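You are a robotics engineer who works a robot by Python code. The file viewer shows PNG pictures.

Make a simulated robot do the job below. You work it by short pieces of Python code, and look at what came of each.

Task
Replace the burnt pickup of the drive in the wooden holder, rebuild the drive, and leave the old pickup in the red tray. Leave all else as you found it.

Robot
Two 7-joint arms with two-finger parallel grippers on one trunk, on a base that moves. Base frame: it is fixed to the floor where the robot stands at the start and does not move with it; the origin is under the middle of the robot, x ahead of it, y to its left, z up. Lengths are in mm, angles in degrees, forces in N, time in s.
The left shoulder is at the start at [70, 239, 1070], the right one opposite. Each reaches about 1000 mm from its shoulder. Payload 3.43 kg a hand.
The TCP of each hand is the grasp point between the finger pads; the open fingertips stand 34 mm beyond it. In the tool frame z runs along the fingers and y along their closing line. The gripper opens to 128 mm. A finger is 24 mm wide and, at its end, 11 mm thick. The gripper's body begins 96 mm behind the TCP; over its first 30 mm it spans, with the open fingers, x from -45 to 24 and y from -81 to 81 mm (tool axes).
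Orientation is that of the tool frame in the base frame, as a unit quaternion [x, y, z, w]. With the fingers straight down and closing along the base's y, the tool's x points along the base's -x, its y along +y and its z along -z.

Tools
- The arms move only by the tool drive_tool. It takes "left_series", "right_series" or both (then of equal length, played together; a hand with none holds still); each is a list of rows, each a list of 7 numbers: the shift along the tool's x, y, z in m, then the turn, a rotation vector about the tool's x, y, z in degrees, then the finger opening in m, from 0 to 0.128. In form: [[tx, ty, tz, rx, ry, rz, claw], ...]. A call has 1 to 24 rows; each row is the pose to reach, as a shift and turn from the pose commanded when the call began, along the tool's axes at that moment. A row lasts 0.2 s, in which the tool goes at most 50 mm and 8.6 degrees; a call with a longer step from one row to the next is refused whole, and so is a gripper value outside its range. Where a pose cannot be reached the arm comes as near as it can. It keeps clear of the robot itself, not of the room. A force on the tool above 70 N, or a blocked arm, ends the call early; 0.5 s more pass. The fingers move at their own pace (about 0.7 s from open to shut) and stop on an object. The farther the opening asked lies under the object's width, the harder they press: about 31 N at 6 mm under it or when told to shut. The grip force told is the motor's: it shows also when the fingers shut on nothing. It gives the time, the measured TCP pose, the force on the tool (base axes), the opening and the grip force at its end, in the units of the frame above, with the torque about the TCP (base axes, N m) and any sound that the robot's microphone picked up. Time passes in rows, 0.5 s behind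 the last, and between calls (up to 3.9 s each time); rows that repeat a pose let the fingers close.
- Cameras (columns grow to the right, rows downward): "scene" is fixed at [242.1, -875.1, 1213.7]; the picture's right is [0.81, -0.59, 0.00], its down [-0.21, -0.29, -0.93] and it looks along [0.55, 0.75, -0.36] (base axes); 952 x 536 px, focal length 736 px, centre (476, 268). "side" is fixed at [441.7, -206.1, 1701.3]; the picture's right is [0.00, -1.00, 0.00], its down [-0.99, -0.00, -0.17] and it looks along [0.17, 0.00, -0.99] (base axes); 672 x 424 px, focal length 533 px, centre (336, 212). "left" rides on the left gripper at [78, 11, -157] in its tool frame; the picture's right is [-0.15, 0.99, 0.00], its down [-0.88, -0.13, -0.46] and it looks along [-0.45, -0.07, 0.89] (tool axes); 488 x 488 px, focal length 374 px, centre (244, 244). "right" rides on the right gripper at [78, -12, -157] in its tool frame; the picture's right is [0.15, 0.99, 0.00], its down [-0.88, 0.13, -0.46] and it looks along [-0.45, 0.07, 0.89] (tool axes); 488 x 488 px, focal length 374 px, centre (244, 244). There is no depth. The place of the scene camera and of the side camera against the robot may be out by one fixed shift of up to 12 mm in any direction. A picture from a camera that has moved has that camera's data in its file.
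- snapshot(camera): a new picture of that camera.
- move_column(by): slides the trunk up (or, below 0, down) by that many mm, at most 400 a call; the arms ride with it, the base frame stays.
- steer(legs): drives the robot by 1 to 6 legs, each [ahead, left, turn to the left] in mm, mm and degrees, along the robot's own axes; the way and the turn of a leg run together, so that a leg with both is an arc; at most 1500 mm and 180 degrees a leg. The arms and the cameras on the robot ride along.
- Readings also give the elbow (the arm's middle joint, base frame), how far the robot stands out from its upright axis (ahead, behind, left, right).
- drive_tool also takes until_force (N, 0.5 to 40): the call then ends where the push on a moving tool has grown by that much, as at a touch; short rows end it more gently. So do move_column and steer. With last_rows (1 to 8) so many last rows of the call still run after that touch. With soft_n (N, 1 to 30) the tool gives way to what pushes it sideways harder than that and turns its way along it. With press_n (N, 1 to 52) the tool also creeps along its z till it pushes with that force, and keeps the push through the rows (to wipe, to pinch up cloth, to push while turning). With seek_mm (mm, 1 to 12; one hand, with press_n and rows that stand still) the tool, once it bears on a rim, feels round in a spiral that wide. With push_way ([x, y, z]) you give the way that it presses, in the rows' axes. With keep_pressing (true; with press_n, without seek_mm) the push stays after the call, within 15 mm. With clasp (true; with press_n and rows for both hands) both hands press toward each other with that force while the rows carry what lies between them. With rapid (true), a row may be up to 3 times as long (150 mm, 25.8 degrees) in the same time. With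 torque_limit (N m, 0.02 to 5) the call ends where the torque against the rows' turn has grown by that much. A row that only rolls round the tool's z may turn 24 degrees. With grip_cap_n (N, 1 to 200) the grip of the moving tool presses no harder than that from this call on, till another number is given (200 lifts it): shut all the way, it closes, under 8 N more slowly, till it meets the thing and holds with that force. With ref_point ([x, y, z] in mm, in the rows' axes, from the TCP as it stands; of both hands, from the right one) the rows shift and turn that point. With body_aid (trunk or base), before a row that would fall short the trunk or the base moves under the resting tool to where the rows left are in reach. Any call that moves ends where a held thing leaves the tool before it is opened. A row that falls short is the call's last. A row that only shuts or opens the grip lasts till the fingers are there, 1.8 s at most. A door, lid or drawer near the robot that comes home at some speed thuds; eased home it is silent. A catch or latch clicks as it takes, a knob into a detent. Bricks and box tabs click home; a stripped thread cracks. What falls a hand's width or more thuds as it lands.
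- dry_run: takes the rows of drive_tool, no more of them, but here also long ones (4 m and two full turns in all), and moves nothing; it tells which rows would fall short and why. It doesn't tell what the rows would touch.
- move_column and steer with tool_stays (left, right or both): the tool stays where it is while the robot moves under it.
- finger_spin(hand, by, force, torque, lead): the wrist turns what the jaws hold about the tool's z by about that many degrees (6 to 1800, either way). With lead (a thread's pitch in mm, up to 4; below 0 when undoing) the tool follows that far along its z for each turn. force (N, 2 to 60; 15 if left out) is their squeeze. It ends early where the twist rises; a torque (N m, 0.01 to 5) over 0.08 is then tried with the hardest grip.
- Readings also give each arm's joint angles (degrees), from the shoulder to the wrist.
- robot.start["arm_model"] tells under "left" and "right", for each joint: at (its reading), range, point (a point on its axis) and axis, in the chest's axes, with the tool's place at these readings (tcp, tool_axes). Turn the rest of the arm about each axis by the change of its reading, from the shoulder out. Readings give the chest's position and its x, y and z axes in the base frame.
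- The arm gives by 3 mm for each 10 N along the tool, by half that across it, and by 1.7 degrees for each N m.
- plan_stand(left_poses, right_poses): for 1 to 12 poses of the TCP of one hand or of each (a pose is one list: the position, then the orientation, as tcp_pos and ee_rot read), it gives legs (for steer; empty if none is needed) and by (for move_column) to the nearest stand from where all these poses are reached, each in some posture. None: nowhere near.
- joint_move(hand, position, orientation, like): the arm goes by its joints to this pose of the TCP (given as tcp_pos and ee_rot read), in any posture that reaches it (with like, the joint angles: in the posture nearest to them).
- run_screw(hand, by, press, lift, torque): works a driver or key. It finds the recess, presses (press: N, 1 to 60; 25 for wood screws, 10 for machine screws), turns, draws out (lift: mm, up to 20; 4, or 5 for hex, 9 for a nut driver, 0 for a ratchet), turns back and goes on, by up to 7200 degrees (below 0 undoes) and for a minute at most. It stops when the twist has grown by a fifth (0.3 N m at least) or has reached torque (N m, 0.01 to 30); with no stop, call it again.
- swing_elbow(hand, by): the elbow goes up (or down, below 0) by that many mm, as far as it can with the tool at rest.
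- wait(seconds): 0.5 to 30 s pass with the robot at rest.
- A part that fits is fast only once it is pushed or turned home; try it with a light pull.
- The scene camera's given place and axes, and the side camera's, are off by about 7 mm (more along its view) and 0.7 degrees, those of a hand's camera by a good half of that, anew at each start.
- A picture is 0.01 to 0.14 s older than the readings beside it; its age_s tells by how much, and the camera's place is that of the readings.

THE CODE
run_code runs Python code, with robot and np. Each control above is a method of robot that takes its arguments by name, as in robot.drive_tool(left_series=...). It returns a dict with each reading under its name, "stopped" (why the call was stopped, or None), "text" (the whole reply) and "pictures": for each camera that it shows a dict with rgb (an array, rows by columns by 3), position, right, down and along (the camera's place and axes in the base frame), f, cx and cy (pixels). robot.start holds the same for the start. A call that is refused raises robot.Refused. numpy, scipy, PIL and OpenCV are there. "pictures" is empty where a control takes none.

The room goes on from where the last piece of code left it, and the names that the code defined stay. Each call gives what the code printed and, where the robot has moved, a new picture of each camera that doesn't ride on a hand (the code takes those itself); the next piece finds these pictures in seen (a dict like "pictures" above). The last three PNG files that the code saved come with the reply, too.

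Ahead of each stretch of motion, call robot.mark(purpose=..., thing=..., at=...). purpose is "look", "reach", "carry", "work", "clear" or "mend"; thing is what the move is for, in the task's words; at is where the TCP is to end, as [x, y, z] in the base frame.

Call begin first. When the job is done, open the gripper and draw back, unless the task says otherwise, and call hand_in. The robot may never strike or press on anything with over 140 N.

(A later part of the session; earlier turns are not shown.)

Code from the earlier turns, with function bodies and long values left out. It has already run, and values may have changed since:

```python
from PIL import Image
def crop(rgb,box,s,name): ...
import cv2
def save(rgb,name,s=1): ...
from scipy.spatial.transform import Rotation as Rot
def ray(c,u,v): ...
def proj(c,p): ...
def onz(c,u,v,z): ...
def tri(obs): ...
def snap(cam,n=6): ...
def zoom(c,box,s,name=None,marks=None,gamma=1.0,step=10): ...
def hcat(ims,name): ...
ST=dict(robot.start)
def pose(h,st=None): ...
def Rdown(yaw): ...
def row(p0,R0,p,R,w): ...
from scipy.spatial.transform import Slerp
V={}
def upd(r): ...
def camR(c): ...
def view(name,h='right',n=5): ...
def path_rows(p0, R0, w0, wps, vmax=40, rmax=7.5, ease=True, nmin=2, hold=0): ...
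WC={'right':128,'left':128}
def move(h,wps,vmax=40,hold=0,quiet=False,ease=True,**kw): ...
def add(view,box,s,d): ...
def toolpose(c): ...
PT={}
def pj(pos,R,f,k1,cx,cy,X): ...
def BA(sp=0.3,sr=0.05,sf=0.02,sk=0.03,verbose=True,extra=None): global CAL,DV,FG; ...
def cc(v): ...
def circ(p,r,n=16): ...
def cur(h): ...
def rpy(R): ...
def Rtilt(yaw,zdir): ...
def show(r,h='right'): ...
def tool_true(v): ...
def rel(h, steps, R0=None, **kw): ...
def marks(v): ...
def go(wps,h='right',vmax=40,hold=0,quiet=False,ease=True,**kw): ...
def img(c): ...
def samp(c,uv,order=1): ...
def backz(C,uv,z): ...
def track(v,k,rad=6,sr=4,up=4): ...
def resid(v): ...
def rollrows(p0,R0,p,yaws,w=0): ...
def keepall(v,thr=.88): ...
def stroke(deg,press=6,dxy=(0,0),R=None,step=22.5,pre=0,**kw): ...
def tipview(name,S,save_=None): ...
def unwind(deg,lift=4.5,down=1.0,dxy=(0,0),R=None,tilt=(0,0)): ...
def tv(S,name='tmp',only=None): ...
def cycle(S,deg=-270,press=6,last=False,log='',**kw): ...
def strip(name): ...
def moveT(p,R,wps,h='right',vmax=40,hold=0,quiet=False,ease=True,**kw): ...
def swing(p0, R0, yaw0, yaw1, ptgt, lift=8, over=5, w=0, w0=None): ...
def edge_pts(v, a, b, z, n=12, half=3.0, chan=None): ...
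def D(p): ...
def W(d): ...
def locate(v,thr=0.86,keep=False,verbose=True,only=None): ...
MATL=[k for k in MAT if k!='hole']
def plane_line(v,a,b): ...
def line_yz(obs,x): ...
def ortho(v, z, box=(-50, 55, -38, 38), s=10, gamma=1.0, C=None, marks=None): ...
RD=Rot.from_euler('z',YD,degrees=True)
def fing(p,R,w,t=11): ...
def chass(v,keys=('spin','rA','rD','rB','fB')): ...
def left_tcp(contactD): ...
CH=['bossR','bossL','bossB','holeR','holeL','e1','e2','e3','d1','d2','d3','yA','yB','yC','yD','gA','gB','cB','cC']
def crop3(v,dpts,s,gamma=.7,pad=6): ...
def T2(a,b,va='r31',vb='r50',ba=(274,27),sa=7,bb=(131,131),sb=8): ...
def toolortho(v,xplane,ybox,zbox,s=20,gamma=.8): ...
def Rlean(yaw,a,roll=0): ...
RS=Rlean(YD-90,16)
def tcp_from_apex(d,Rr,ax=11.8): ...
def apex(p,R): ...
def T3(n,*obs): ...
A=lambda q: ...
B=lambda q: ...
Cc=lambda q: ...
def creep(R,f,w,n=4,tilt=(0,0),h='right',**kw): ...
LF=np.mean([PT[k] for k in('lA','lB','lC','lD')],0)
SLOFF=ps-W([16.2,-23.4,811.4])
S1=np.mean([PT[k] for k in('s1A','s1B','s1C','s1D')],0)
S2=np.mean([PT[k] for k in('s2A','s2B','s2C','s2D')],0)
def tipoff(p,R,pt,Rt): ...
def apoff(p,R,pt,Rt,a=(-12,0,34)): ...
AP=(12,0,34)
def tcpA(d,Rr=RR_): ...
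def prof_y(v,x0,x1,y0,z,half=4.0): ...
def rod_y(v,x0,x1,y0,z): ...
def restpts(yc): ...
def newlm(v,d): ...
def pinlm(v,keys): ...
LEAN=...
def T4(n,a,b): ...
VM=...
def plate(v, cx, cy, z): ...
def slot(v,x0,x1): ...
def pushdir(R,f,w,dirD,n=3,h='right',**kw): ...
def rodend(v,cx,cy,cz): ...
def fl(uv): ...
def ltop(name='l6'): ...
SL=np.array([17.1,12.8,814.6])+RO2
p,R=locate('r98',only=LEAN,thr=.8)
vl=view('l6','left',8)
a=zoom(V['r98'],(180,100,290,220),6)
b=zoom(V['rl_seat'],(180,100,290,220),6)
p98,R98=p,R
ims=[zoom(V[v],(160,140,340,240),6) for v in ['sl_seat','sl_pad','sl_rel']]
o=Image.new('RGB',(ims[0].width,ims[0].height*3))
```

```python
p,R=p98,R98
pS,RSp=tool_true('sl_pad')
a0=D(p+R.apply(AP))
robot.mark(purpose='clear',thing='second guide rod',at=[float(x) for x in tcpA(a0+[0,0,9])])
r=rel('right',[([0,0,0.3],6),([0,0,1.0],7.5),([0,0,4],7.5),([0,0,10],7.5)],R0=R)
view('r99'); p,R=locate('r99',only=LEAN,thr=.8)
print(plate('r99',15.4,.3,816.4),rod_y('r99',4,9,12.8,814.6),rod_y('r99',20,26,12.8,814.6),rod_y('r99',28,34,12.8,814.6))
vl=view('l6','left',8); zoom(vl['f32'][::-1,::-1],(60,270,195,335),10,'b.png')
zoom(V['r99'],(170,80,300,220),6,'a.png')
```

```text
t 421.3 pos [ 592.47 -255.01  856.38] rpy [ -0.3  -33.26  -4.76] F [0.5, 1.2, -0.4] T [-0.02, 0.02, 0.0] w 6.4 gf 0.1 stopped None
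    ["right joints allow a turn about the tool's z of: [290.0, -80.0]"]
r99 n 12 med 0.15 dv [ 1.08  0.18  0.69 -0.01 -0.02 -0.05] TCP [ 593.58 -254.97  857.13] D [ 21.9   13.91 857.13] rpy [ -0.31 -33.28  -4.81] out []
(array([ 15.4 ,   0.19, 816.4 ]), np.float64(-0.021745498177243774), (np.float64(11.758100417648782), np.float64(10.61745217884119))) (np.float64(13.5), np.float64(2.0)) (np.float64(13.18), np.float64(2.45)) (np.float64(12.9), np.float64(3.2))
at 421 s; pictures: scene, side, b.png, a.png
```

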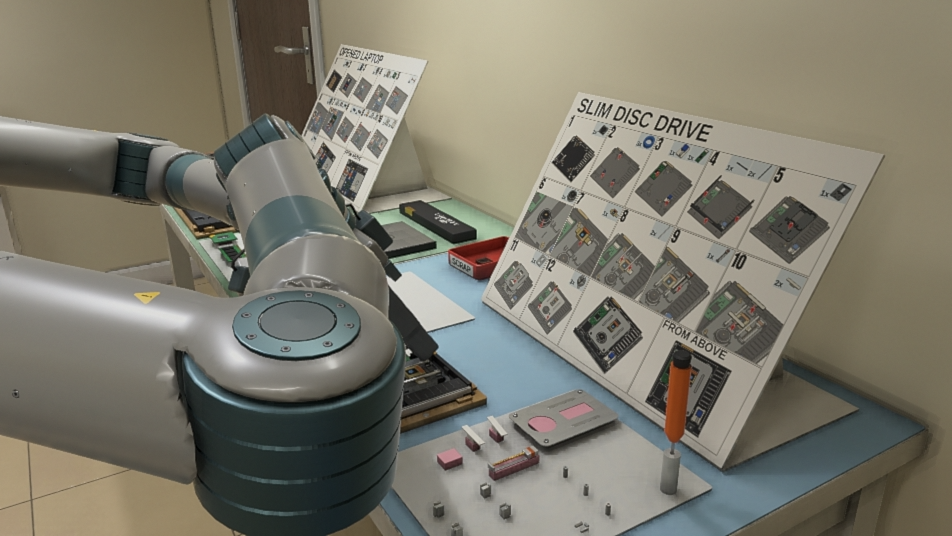

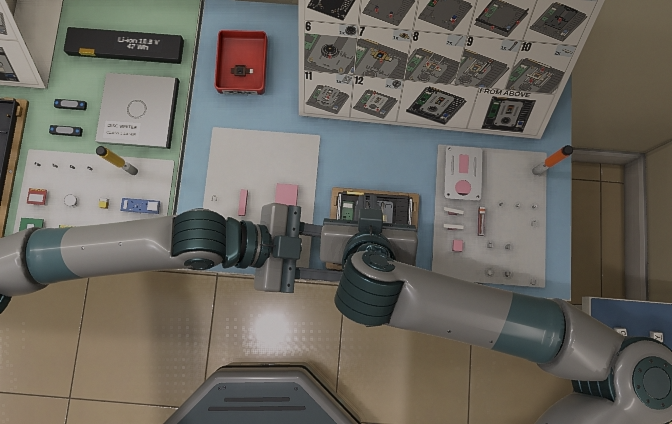

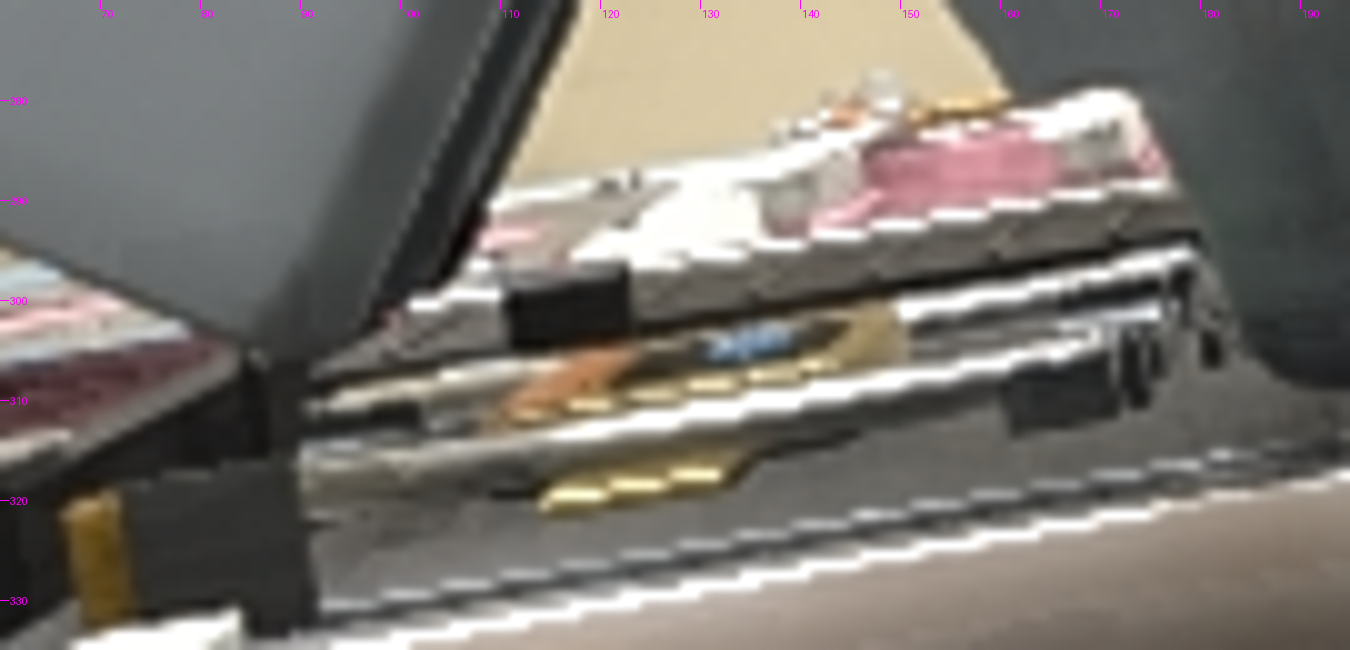

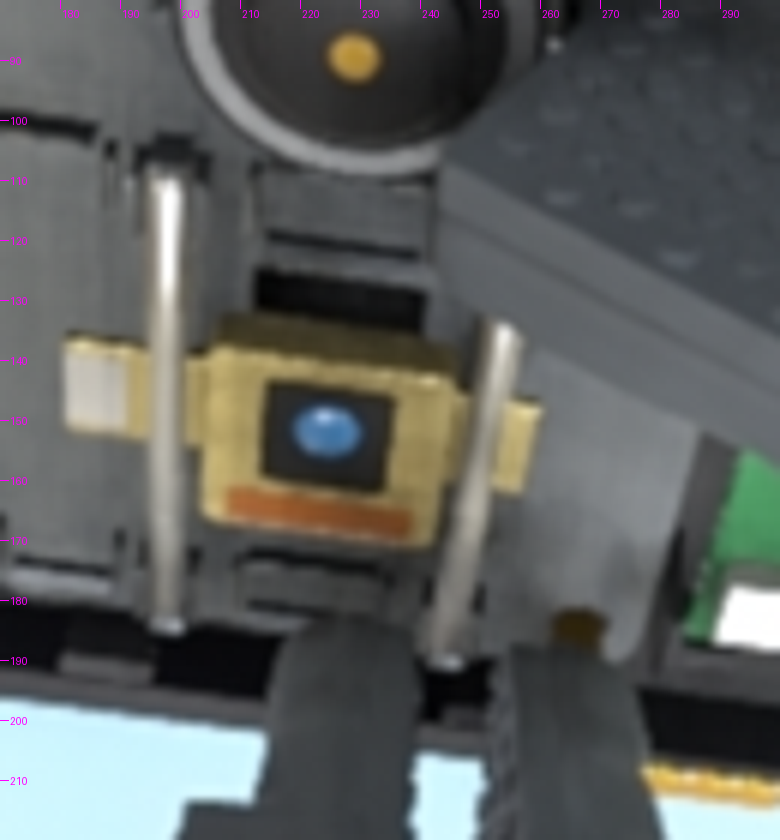

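```python
print([ (rod_y(v,4,9,12.8,814.6),rod_y(v,20,26,12.8,814.6),rod_y(v,28,34,12.8,814.6)) for v in ['r73']])
GS=pS+[0,0,0.6]
robot.mark(purpose='reach',thing='sled motor',at=[float(x) for x in GS])
Rm=Slerp([0,1],Rot.concatenate([R,RS]))
r=moveT(p,R,[(p+RD.apply([0,-14,20]),Rm(0.06),12,14),(GS+RD.apply([0,12,36]),Rm(0.88),53,30),(GS+[0,0,18],RS,53,14),(GS+[0,0,3.3],RS,53,6)],hold=1)
view('r100'); p,R=locate('r100',only=MATL+VM,thr=.8)
print('off',apoff(p,R,GS,RSp,AP))
zoom(V['r100'],(160,130,340,240),6,'a.png')
```

```text
[((np.float64(13.2), np.float64(2.0)), (np.float64(13.05), np.float64(2.4)), (np.float64(12.73), np.float64(3.15)))]
t 425.7 pos [ 580.72 -453.25  853.39] rpy [ -0.19 -16.17 -94.71] F [0.3, 0.4, 1.0] T [0.01, -0.01, -0.01] w 53.4 gf 0.0 stopped None
    ["right joints allow a turn about the tool's z of: [220.0, -130.0]"]
locate: too few ['s2B', 'p1']
off [ 0.12 -2.2   4.29]
at 426 s; pictures: scene, side, a.png
```

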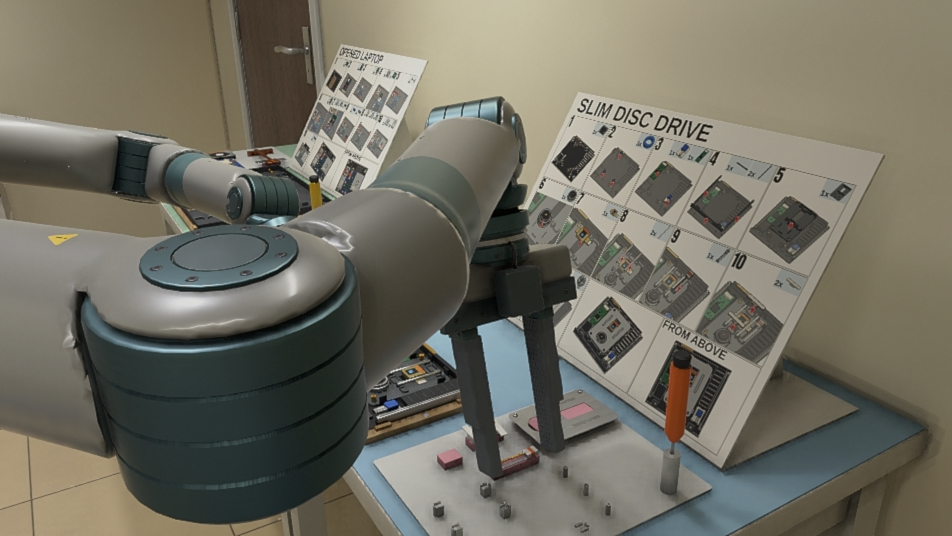

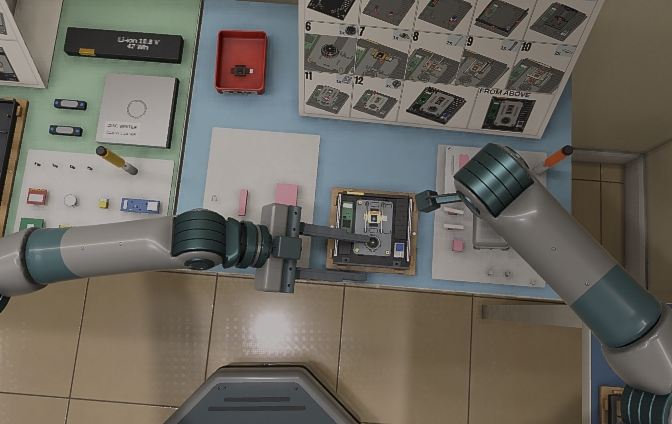

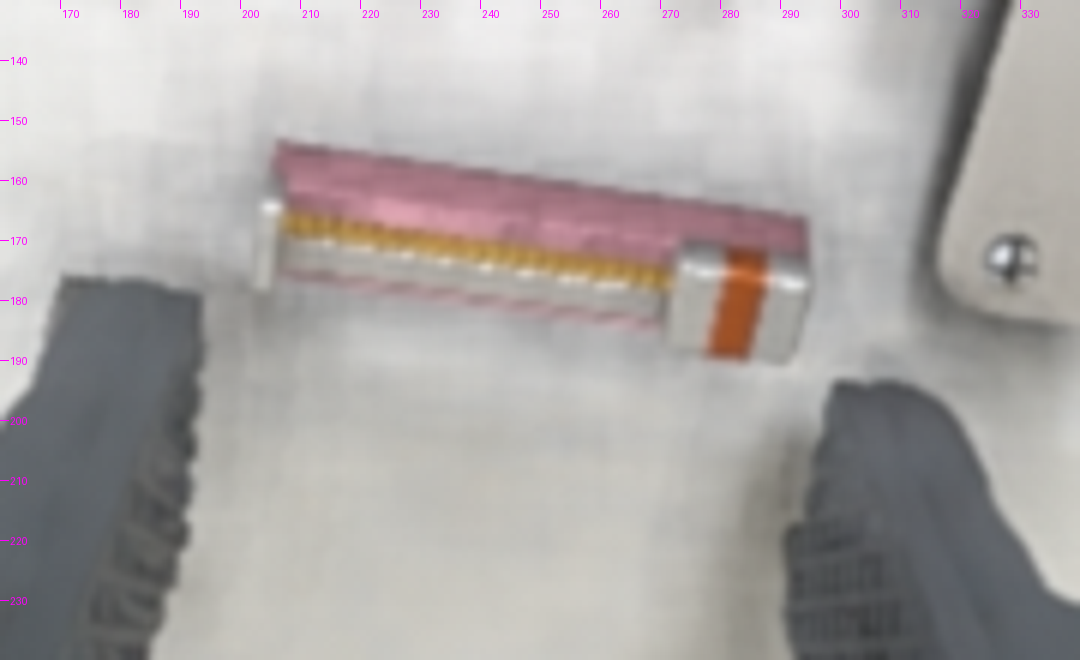

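```python
SLM=newlm('sl_rel',{'qs1':(361,80,811.5),'qs2':(328.5,179.5,811.5),'qp1':(285,262,807),'qp2':(276,291,807),'qr1':(236,284,805),'qr2':(94,267,805),'qm1':(282,181,814.5),'qm2':(271,182,814.5),'qt':(205,173,814),'qf':(205,162,806),'qf2':(293,174,806),'qh':(347,150,810),'qc':(356,65,810)})
SLM=[k for k in SLM]
p,R=locate('r100',only=SLM,thr=.75)
print('off',apoff(p,R,GS,RSp,AP))
C=cc('r100')
a=zoom(V['r100'],(60,30,440,320),2.5,marks=[proj(C,PT[k]) for k in SLM],step=20); C=cc('sl_rel'); b=zoom(V['sl_rel'],(60,30,440,320),2.5,marks=[proj(C,PT[k]) for k in SLM],step=20); hcat([a,b],'a.png')
print([(k,None if track('r100',k) is None else round(track('r100',k)[1],2)) for k in SLM])
```

```text
r100 n 13 med 0.28 dv [-0.14  1.11  0.08  0.03 -0.01 -0.03] TCP [ 580.52 -452.07  853.4 ] D [  25.46 -183.59  853.4 ] rpy [ -0.19 -16.13 -94.74] out []
off [-0.17 -1.01  4.31]
[('qs1', np.float32(0.97)), ('qs2', np.float32(0.89)), ('qp1', np.float32(0.98)), ('qp2', np.float32(0.97)), ('qr1', np.float32(0.9)), ('qr2', np.float32(0.9)), ('qm1', np.float32(0.99)), ('qm2', np.float32(0.96)), ('qt', np.float32(0.92)), ('qf', np.float32(0.97)), ('qf2', np.float32(0.96)), ('qh', np.float32(0.99)), ('qc', np.float32(0.98))]
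at 426 s; pictures: a.png
```

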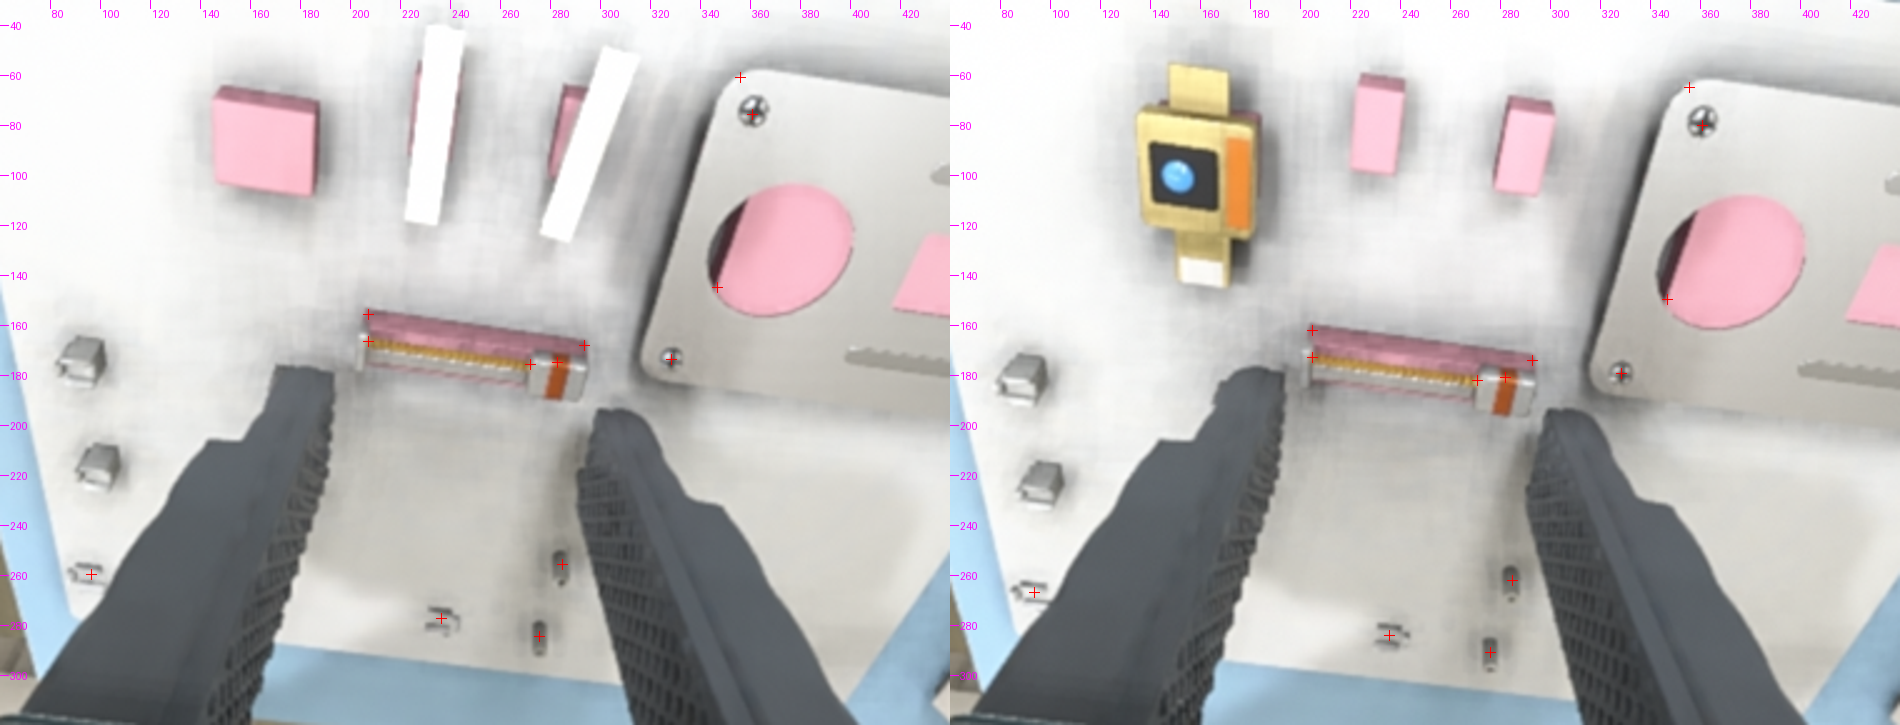

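```python
pS2,RS2=locate('sl_pad',only=SLM,thr=.75); print('shift of sl_pad',apoff(pS2,RS2,pS,RSp,AP))
pS,RSp=pS2,RS2; GS=pS+[0,0,0.6]
off=apoff(p,R,GS,RSp,AP); print(off)
r=creep(R,3,53,n=4,tilt=(-off[0]/off[2],(0.3-off[1])/off[2]))
view('r101'); p,R=locate('r101',only=SLM,thr=.75)
print('off',apoff(p,R,GS,RSp,AP))
zoom(V['r101'],(160,130,340,240),6,'a.png')
```

```text
sl_pad n 13 med 0.18 dv [ 0.22 -1.1   1.37 -0.07 -0.01  0.11] TCP [ 580.78 -451.12  848.9 ] D [  25.63 -182.63  848.9 ] rpy [ -0.12 -15.79 -95.11] out []
shift of sl_pad [0.05 0.17 0.42]
[-0.22 -1.18  3.89]
t 427.1 pos [ 581.95 -450.8   849.25] rpy [ -0.24 -16.06 -94.64] F [0.2, 0.6, -0.5] T [0.03, 0.01, -0.01] w 53.4 gf 0.1 stopped None
    ["right joints allow a turn about the tool's z of: [220.0, -130.0]"]
r101 n 13 med 0.2 dv [-0.97  0.53  0.96 -0.02 -0.   -0.03] TCP [ 580.91 -450.31  850.25] D [  25.7  -181.81  850.25] rpy [ -0.24 -16.07 -94.67] out []
off [-0.02  0.64  0.74]
at 427 s; pictures: scene, side, a.png
```

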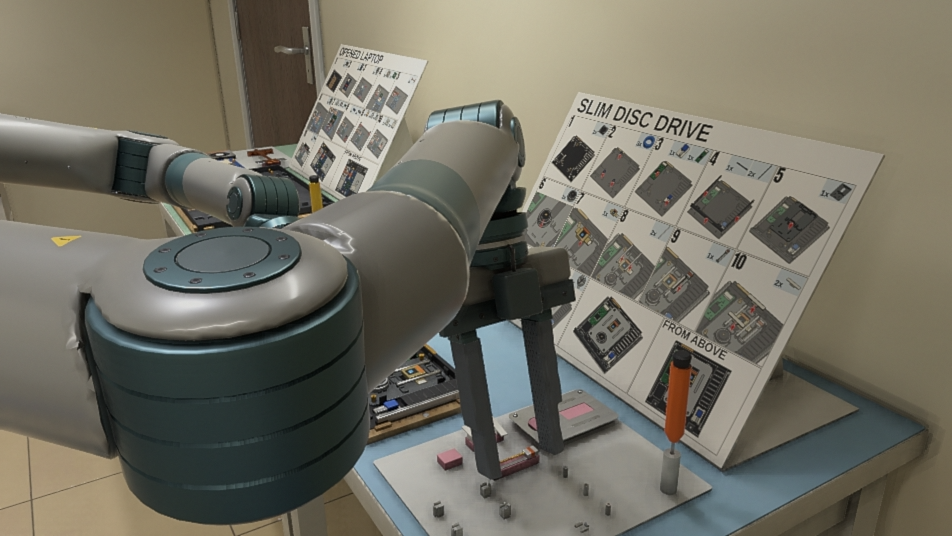

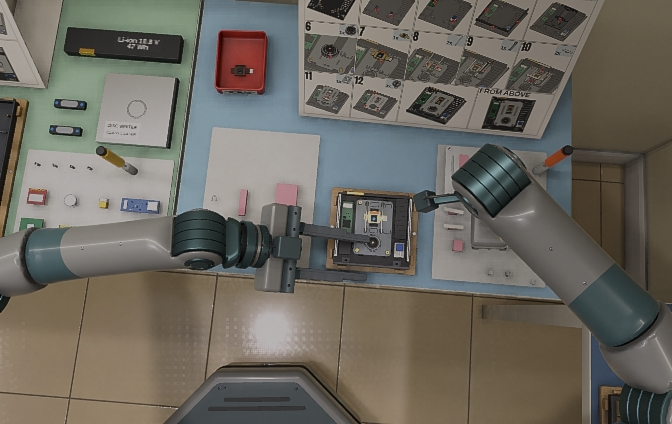

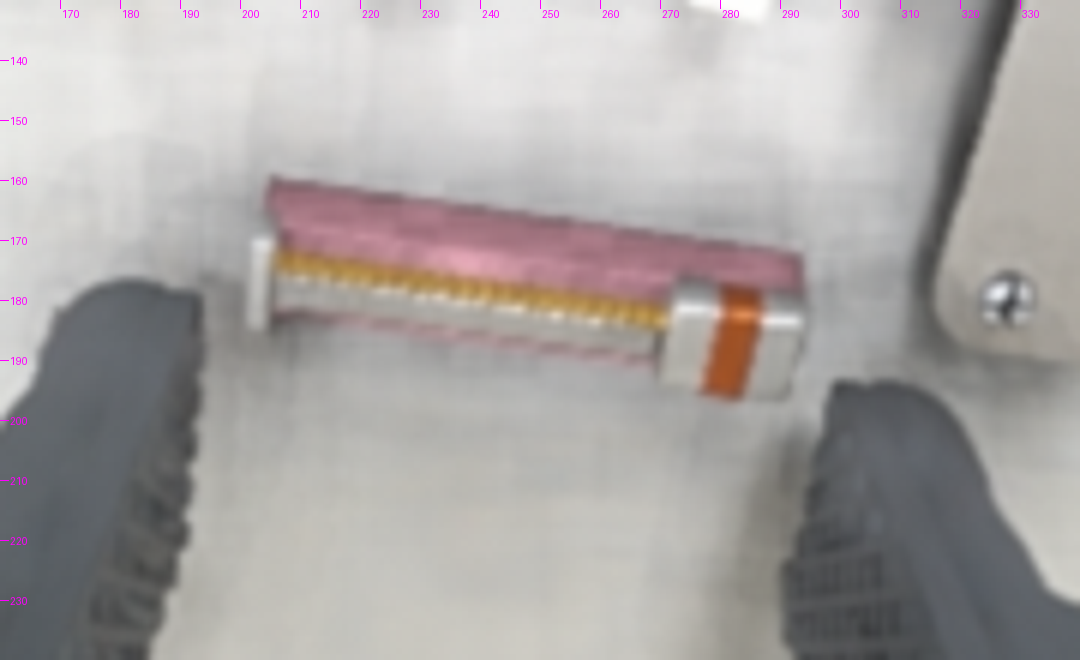

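```python
r=creep(R,2.7,53,n=1,tilt=(0,-0.1))
view('r102'); p,R=locate('r102',only=SLM,thr=.75)
off=apoff(p,R,GS,RSp,AP); print('off',off)
if -0.7<off[2]<0.35:
    r=rel('right',[([0,0,0],36)]*5,R0=R,grip_cap_n=16,soft_n=2)
    view('sl_grip'); p,R=locate('sl_grip',only=SLM,thr=.75)
    print('off',apoff(p,R,pS,RSp,AP))
    a=zoom(V['sl_grip'],(170,150,330,220),7); b=zoom(V['sl_seat'],(170,150,330,220),7)
    o=Image.new('RGB',(a.width,a.height*2)); o.paste(a,(0,0)); o.paste(b,(0,a.height)); o.save('a.png')
```

```text
t 427.5 pos [ 582.12 -450.69  849.35] rpy [ -0.22 -16.05 -94.63] F [-0.4, 0.7, 0.1] T [-0.03, 0.0, 0.01] w 53.4 gf 0.0 stopped None
    ["right joints allow a turn about the tool's z of: [220.0, -130.0]"]
r102 n 13 med 0.17 dv [-0.85  0.58  1.08 -0.    0.   -0.05] TCP [ 581.16 -450.12  850.44] D [  25.93 -181.6   850.44] rpy [ -0.22 -16.06 -94.68] out []
off [0.23 0.86 0.93]
at 428 s; pictures: scene, side
```

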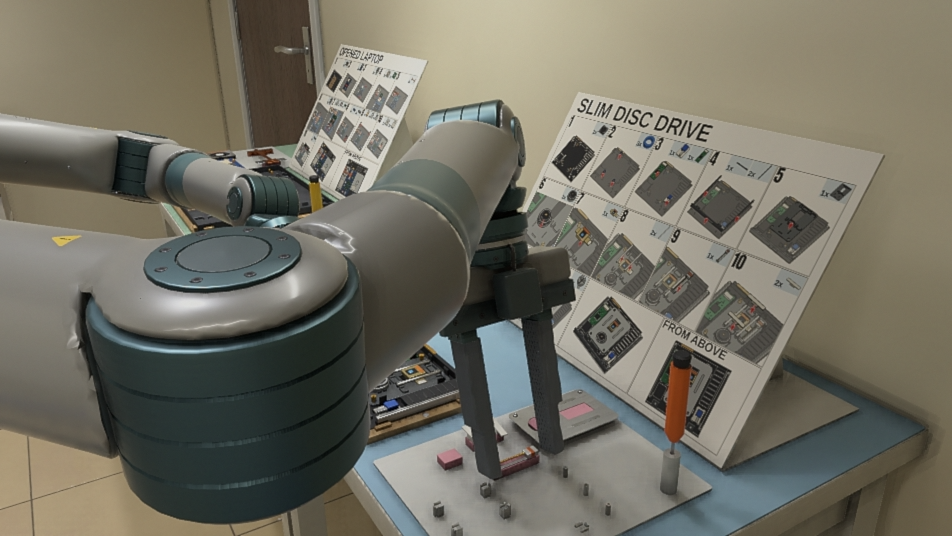

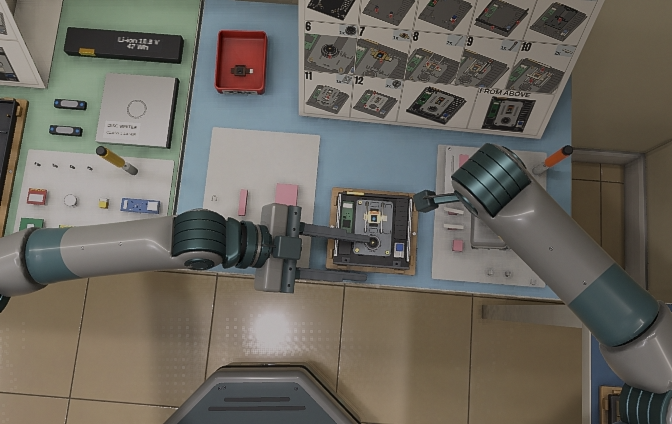

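```python
r=creep(R,3.2,53,n=1,tilt=(-0.1,-0.3))
view('r102'); p,R=locate('r102',only=SLM,thr=.75)
off=apoff(p,R,GS,RSp,AP); print('off',off)
def closesled():
    global p,R
    r=rel('right',[([0,0,0],36)]*5,R0=R,grip_cap_n=16,soft_n=2)
    view('sl_grip'); p,R=locate('sl_grip',only=SLM,thr=.75)
    print('off',apoff(p,R,pS,RSp,AP))
    a=zoom(V['sl_grip'],(170,150,330,220),7); b=zoom(V['sl_seat'],(170,150,330,220),7)
    o=Image.new('RGB',(a.width,a.height*2)); o.paste(a,(0,0)); o.paste(b,(0,a.height)); o.save('a.png')
if -0.8<off[2]<0.35: closesled()
```

```text
t 428.1 pos [ 581.67 -451.58  848.62] rpy [ -0.34 -16.15 -94.64] F [0.5, 0.0, -0.2] T [0.0, 0.03, -0.01] w 53.4 gf 0.0 stopped None
    ["right joints allow a turn about the tool's z of: [220.0, -130.0]"]
r102 n 13 med 0.23 dv [-0.52  0.84 -0.22  0.04 -0.03 -0.04] TCP [ 581.13 -450.65  848.31] D [  25.94 -182.13  848.31] rpy [ -0.31 -16.1  -94.69] out []
off [ 0.18  0.3  -1.2 ]
at 428 s; pictures: scene, side
```

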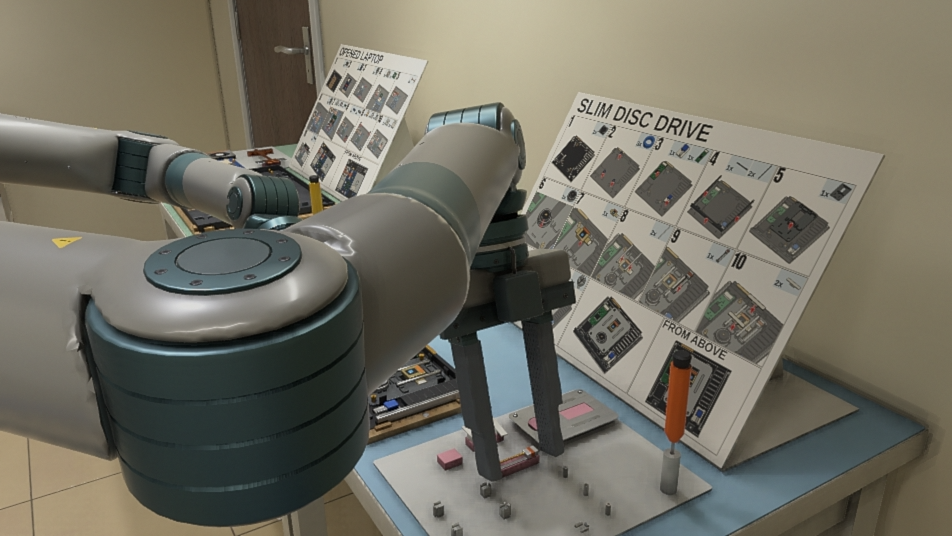

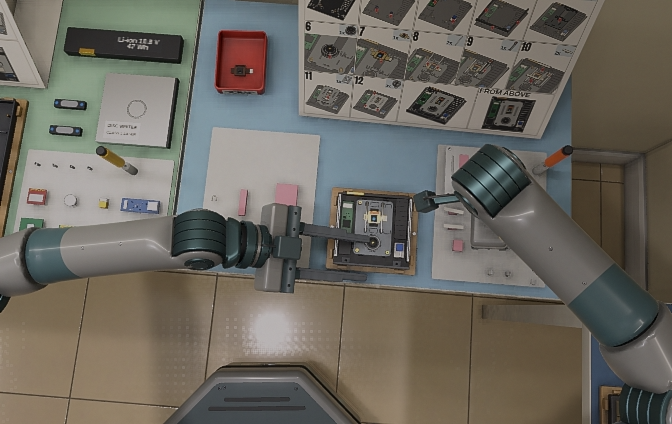

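```python
r=rel('right',[([0,0,0.9],53)]+[([0,0,0.9],36)]*5,R0=R,grip_cap_n=16,soft_n=2)
view('sl_grip'); p,R=locate('sl_grip',only=SLM,thr=.75)
print('off',apoff(p,R,pS,RSp,AP))
a=zoom(V['sl_grip'],(170,150,330,220),7); b=zoom(V['sl_seat'],(170,150,330,220),7)
o=Image.new('RGB',(a.width,a.height*2)); o.paste(a,(0,0)); o.paste(b,(0,a.height)); o.save('a.png')
sc=snap('scene',8); zoom(sc,(470,425,580,490),9,'b.png')
```

```text
t 429.8 pos [ 581.49 -451.96  848.92] rpy [ -0.15 -16.03 -94.75] F [-1.2, 0.8, -0.2] T [0.01, 0.01, -0.01] w 47.2 gf 14.2 stopped None
    ["right joints allow a turn about the tool's z of: [220.0, -130.0]"]
sl_grip n 13 med 0.22 dv [-0.67  1.3   0.28  0.03  0.01  0.07] TCP [ 580.95 -450.59  849.14] D [  25.76 -182.09  849.14] rpy [ -0.16 -16.   -94.67] out []
off [0.09 0.41 0.23]
at 430 s; pictures: scene, side, a.png, b.png
```

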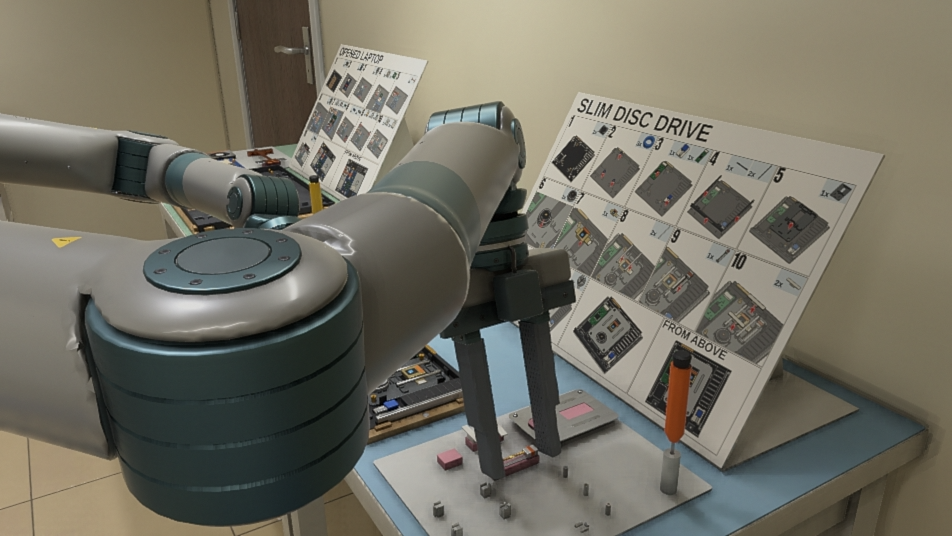

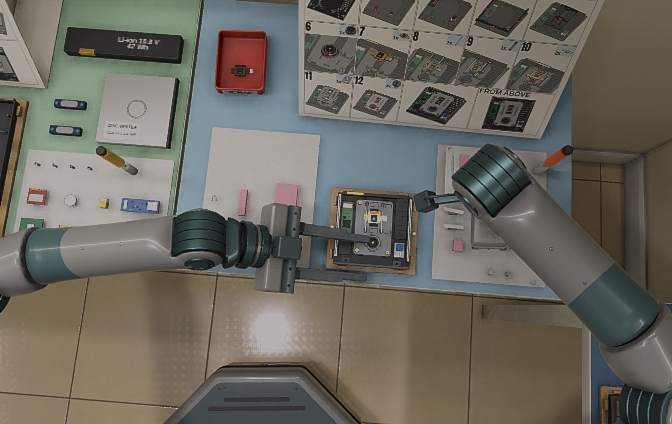

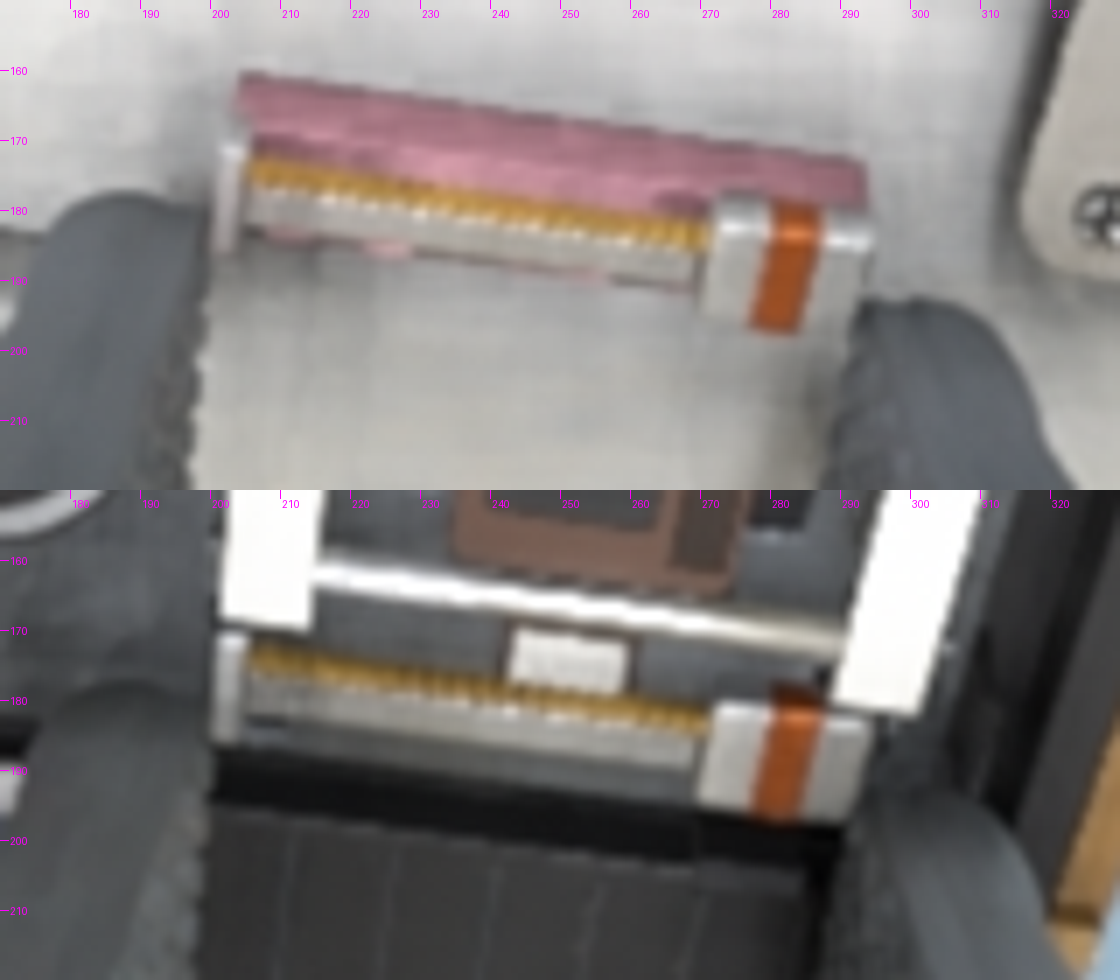

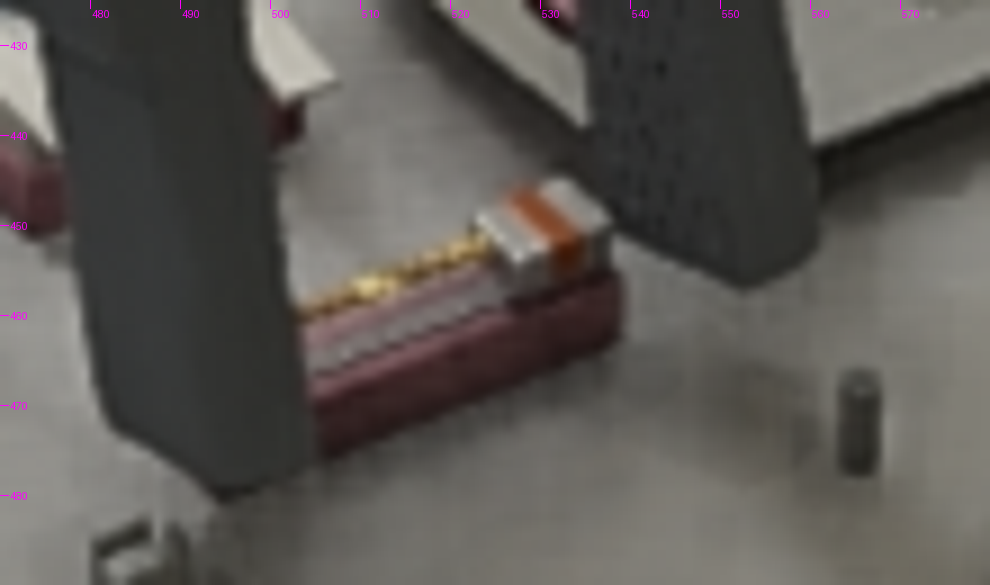

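```python
pT,RT=tool_true('sl_seat'); SO=apoff(p,R,pS,RSp,AP); pT=pT+RD.apply(SO)
robot.mark(purpose='carry',thing='sled motor',at=[float(x) for x in pT])
r=moveT(p,R,[(p+[0,0,8],R,36,5),(p+RD.apply([0,8,30]),RT,36,15),(pT+RD.apply([0,-22,28]),RT,36,30),(pT+[0,0,19],RT,36,16),(pT+[0,0,7],RT,36,6)],hold=1)
view('r103')
p,R=locate('r103',only=CH,thr=.8)
print('off',apoff(p,R,pT,RT,AP)); chass('r103')
zoom(V['r103'],(150,80,340,230),6,'a.png')
vl=view('l6','left',8); zoom(vl['f32'][::-1,::-1],(60,260,195,335),9,'b.png')
```

```text
t 432.8 pos [ 584.09 -297.48  856.71] rpy [  0.16 -16.24 -94.84] F [0.4, 0.3, -0.9] T [0.02, 0.01, -0.02] w 47.2 gf 14.8 stopped None
    ["right joints allow a turn about the tool's z of: [190.0, -140.0]"]
r103 n 12 med 0.41 dv [ 1.01  1.3   0.55 -0.03  0.02 -0.14] TCP [ 584.75 -296.26  857.32] D [ 16.58 -27.98 857.32] rpy [  0.14 -16.27 -94.98] out ['yA', 'yC', 'gB']
off [ 0.5  -1.35  6.51]
   chassis: rD [2.9  4.73]
at 433 s; pictures: scene, side, a.png, b.png
```

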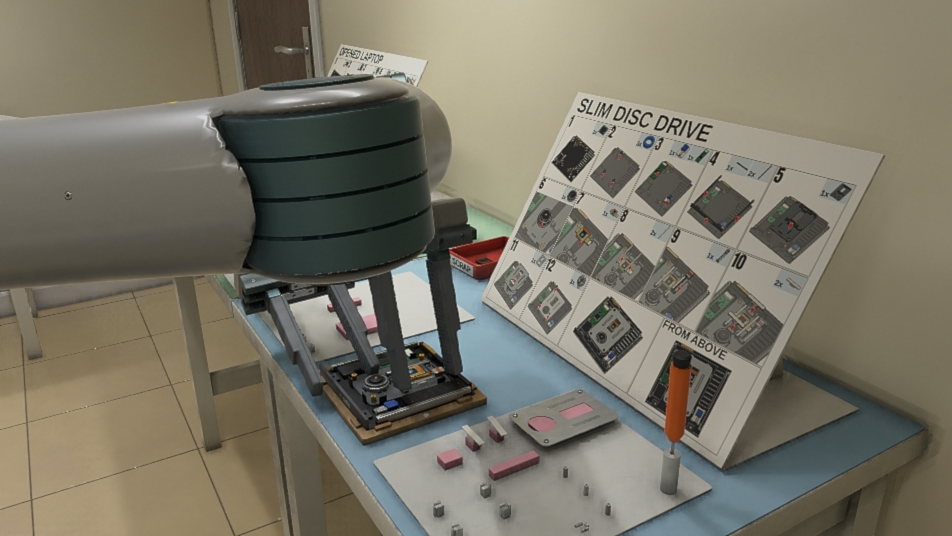

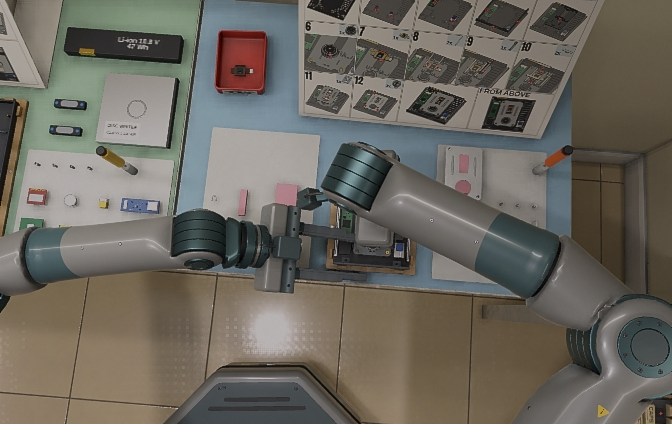

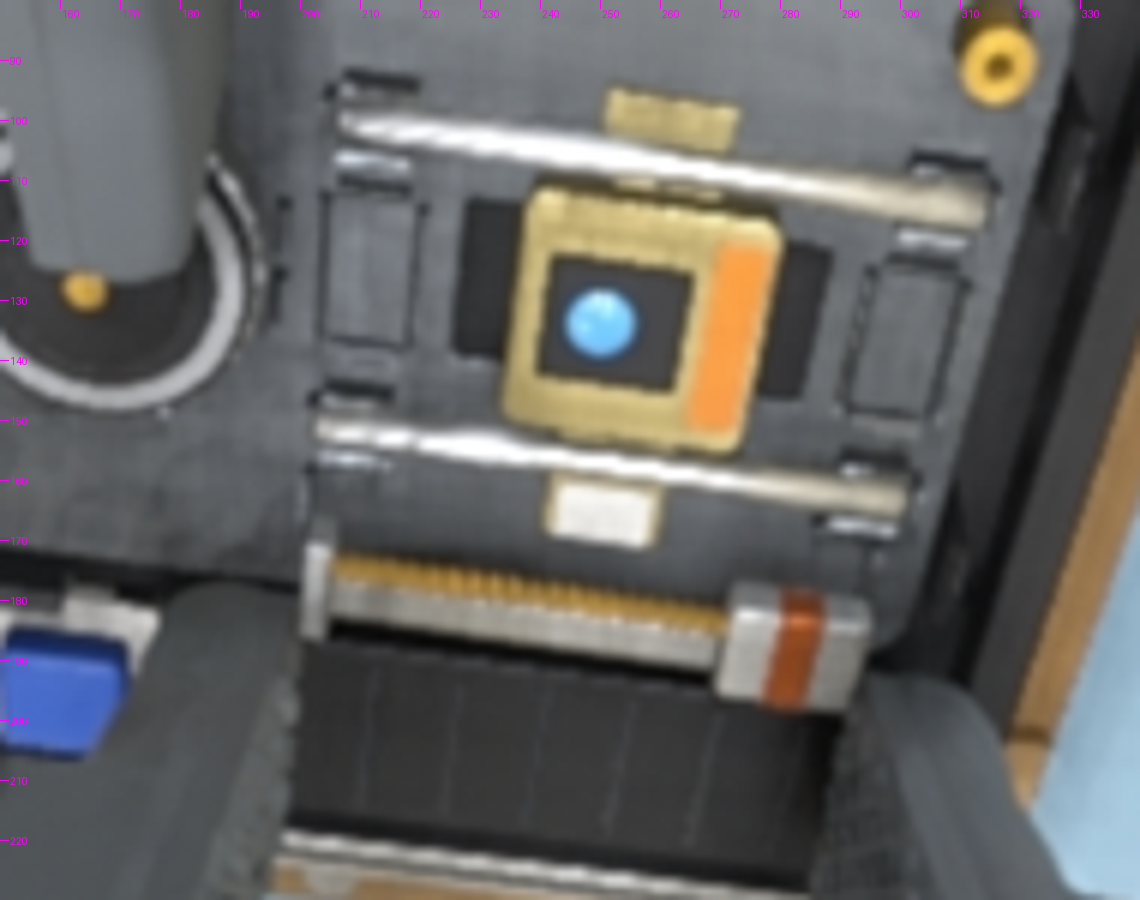

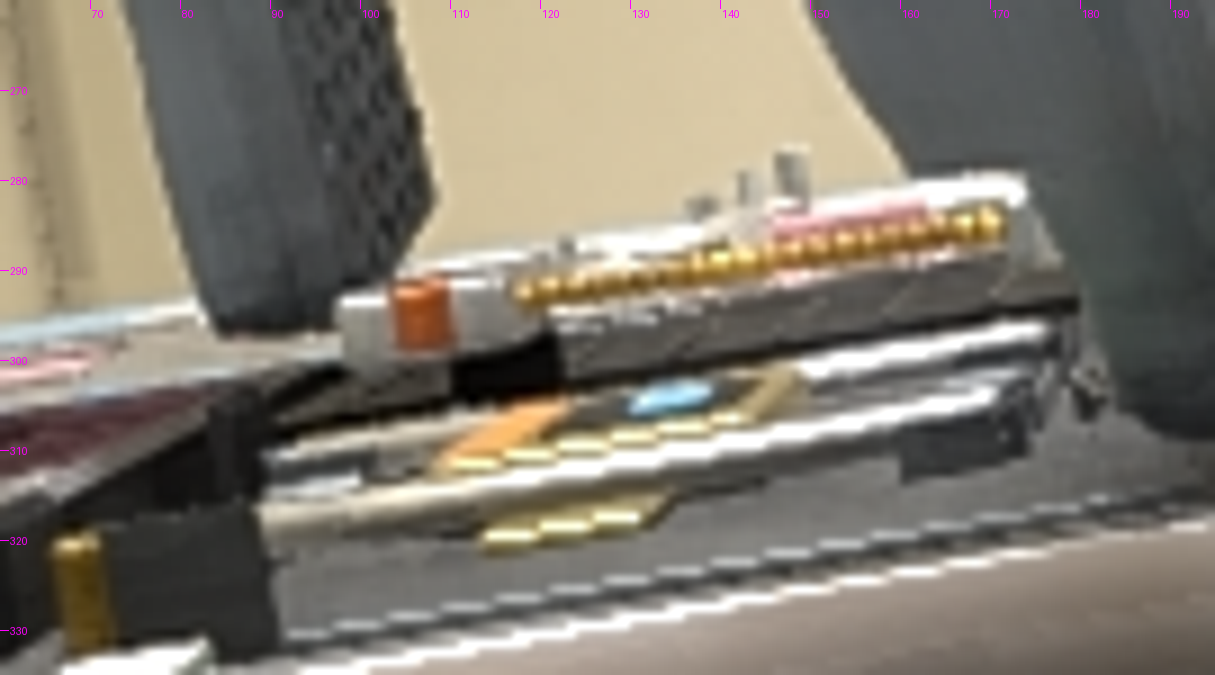

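```python
SLS=pinlm('sl_seat',CH+['spin'])
print(SLS)
p,R=locate('r103',only=SLS,thr=.85)
print('off',apoff(p,R,pT,RT,AP), rpy(R),rpy(RT))
C=cc('r103')
for k in SLS:
    t=track('r103',k)
    if t is not None: print(k,np.round(t[0]-proj(C,PT[k]),2),round(float(t[1]),2))
# sled in the hand: now vs at the seat
def shift(v0,v1,box,sr=3,up=8):
    g0=np.stack(np.meshgrid(np.arange(box[0],box[2],1/up),np.arange(box[1],box[3],1/up)),-1)
    g1=np.stack(np.meshgrid(np.arange(box[0]-sr,box[2]+sr,1/up),np.arange(box[1]-sr,box[3]+sr,1/up)),-1)
    T=samp(V[v0],g0,3).astype(np.float32); I=samp(V[v1],g1,3).astype(np.float32)
    m=cv2.matchTemplate(I,T,cv2.TM_CCOEFF_NORMED); j,i=np.unravel_index(m.argmax(),m.shape); return (i/up-sr,j/up-sr,round(float(m.max()),2))
for v in ['r56','sl_pad','sl_grip','r103']:
    print(v,shift('sl_seat',v,(272,183,291,195)),shift('sl_seat',v,(200,171,222,182)),shift('r56',v,(268,177,294,199)),shift('r56',v,(199,168,225,186)))
print(robot.snapshot(camera='left')['pictures']['left']['position'], ST.get('left_ft_force'))
```

```text
['bossR_sl_seat', 'bossL_sl_seat', 'bossB_sl_seat', 'holeR_sl_seat', 'holeL_sl_seat', 'e1_sl_seat', 'e2_sl_seat', 'e3_sl_seat', 'd1_sl_seat', 'd2_sl_seat', 'd3_sl_seat', 'yA_sl_seat', 'yB_sl_seat', 'yC_sl_seat', 'yD_sl_seat', 'gA_sl_seat', 'gB_sl_seat', 'cB_sl_seat', 'cC_sl_seat', 'spin_sl_seat']
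r103 n 15 med 0.19 dv [ 0.96  1.19  0.58 -0.01  0.01 -0.18] TCP [ 584.67 -296.32  857.31] D [ 16.5  -28.05 857.31] rpy [  0.15 -16.25 -95.01] out ['e1_sl_seat']
off [ 0.43 -1.41  6.5 ] [  0.15 -16.25 -95.01] [  0.2  -16.27 -94.72]
bossR_sl_seat [0.07 0.06] 0.97
bossL_sl_seat [-0.02  0.04] 0.98
bossB_sl_seat [-0.13  0.02] 0.94
holeR_sl_seat [0.2  0.09] 0.98
e1_sl_seat [-1.2  -0.36] 0.95
e2_sl_seat [-0.03  0.18] 0.98
e3_sl_seat [ 0.09 -0.08] 0.95
d1_sl_seat [-0.03  0.03] 0.99
d2_sl_seat [ 0.25 -0.1 ] 0.99
d3_sl_seat [-0.05 -0.13] 0.99
yA_sl_seat [ 0.02 -0.19] 1.0
yB_sl_seat [0.38 0.04] 1.0
yC_sl_seat [2.01 0.32] 0.94
gA_sl_seat [-0.27  0.31] 0.99
gB_sl_seat [0.05 0.04] 1.0
spin_sl_seat [-0.27  0.03] 0.99
r56 (np.float64(0.0), np.float64(0.0), 1.0) (np.float64(0.125), np.float64(-0.5), 0.94) (np.float64(0.0), np.float64(0.0), 1.0) (np.float64(0.0), np.float64(0.0), 1.0)
sl_pad (np.float64(-0.25), np.float64(0.0), 0.97) (np.float64(-0.125), np.float64(-0.125), 0.77) (np.float64(0.0), np.float64(-0.375), 0.7) (np.float64(-0.25), np.float64(0.125), 0.66)
sl_grip (np.float64(-0.125), np.float64(0.875), 0.97) (np.float64(-0.125), np.float64(0.125), 0.87) (np.float64(0.125), np.float64(0.625), 0.72) (np.float64(-0.25), np.float64(0.5), 0.73)
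r103 (np.float64(0.125), np.float64(1.0), 0.99) (np.float64(0.0), np.float64(0.0), 0.92) (np.float64(0.0), np.float64(1.125), 0.97) (np.float64(-0.125), np.float64(0.5), 0.99)
[546.8 -48.4 848.1] [-0.2, 0.1, 23.1]
at 433 s; pictures: none, as the robot has not moved
```

```python
def creepr(R,f,w,n,tilt,rv,h='right',**kw):
    wy=R.inv().apply(RD.apply([tilt[0],tilt[1],-1.0])); wy/=np.linalg.norm(wy)
    t=list(R.inv().apply(RD.apply(rv)))
    r=upd(robot.drive_tool(**{h+'_series':[[0,0,0]+t+[w/1000]]*n},press_n=f,push_way=list(wy),**kw)); WC[h]=w; show(r,h); return r
RT2=Rot.from_euler('z',0.45,degrees=True)*RT; pT2=pT+RT.apply(AP)+RD.apply([0,0.19,0])-RT2.apply(AP)
r=creepr(R,3,36,2,(-0.19,0.72),[0,0,0.74])
view('r104'); p,R=locate('r104',only=SLS,thr=.85)
print('off',apoff(p,R,pT2,RT2,AP),rpy(RT2))
zoom(V['r104'],(180,140,320,215),8,'a.png')
```

```text
t 433.5 pos [ 584.65 -296.41  856.06] rpy [  0.25 -16.3  -94.3 ] F [-0.2, 0.3, -0.9] T [0.01, -0.05, 0.03] w 47.2 gf 14.3 stopped None
    ["right joints allow a turn about the tool's z of: [190.0, -140.0]"]
r104 n 17 med 0.17 dv [-0.1   0.63 -0.04 -0.01  0.03 -0.21] TCP [ 584.06 -295.83  856.04] D [ 15.85 -27.61 856.04] rpy [  0.22 -16.32 -94.5 ] out ['yC_sl_seat']
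off [-0.19 -1.2   5.23] [  0.2  -16.27 -94.27]
at 433 s; pictures: scene, side, a.png
```

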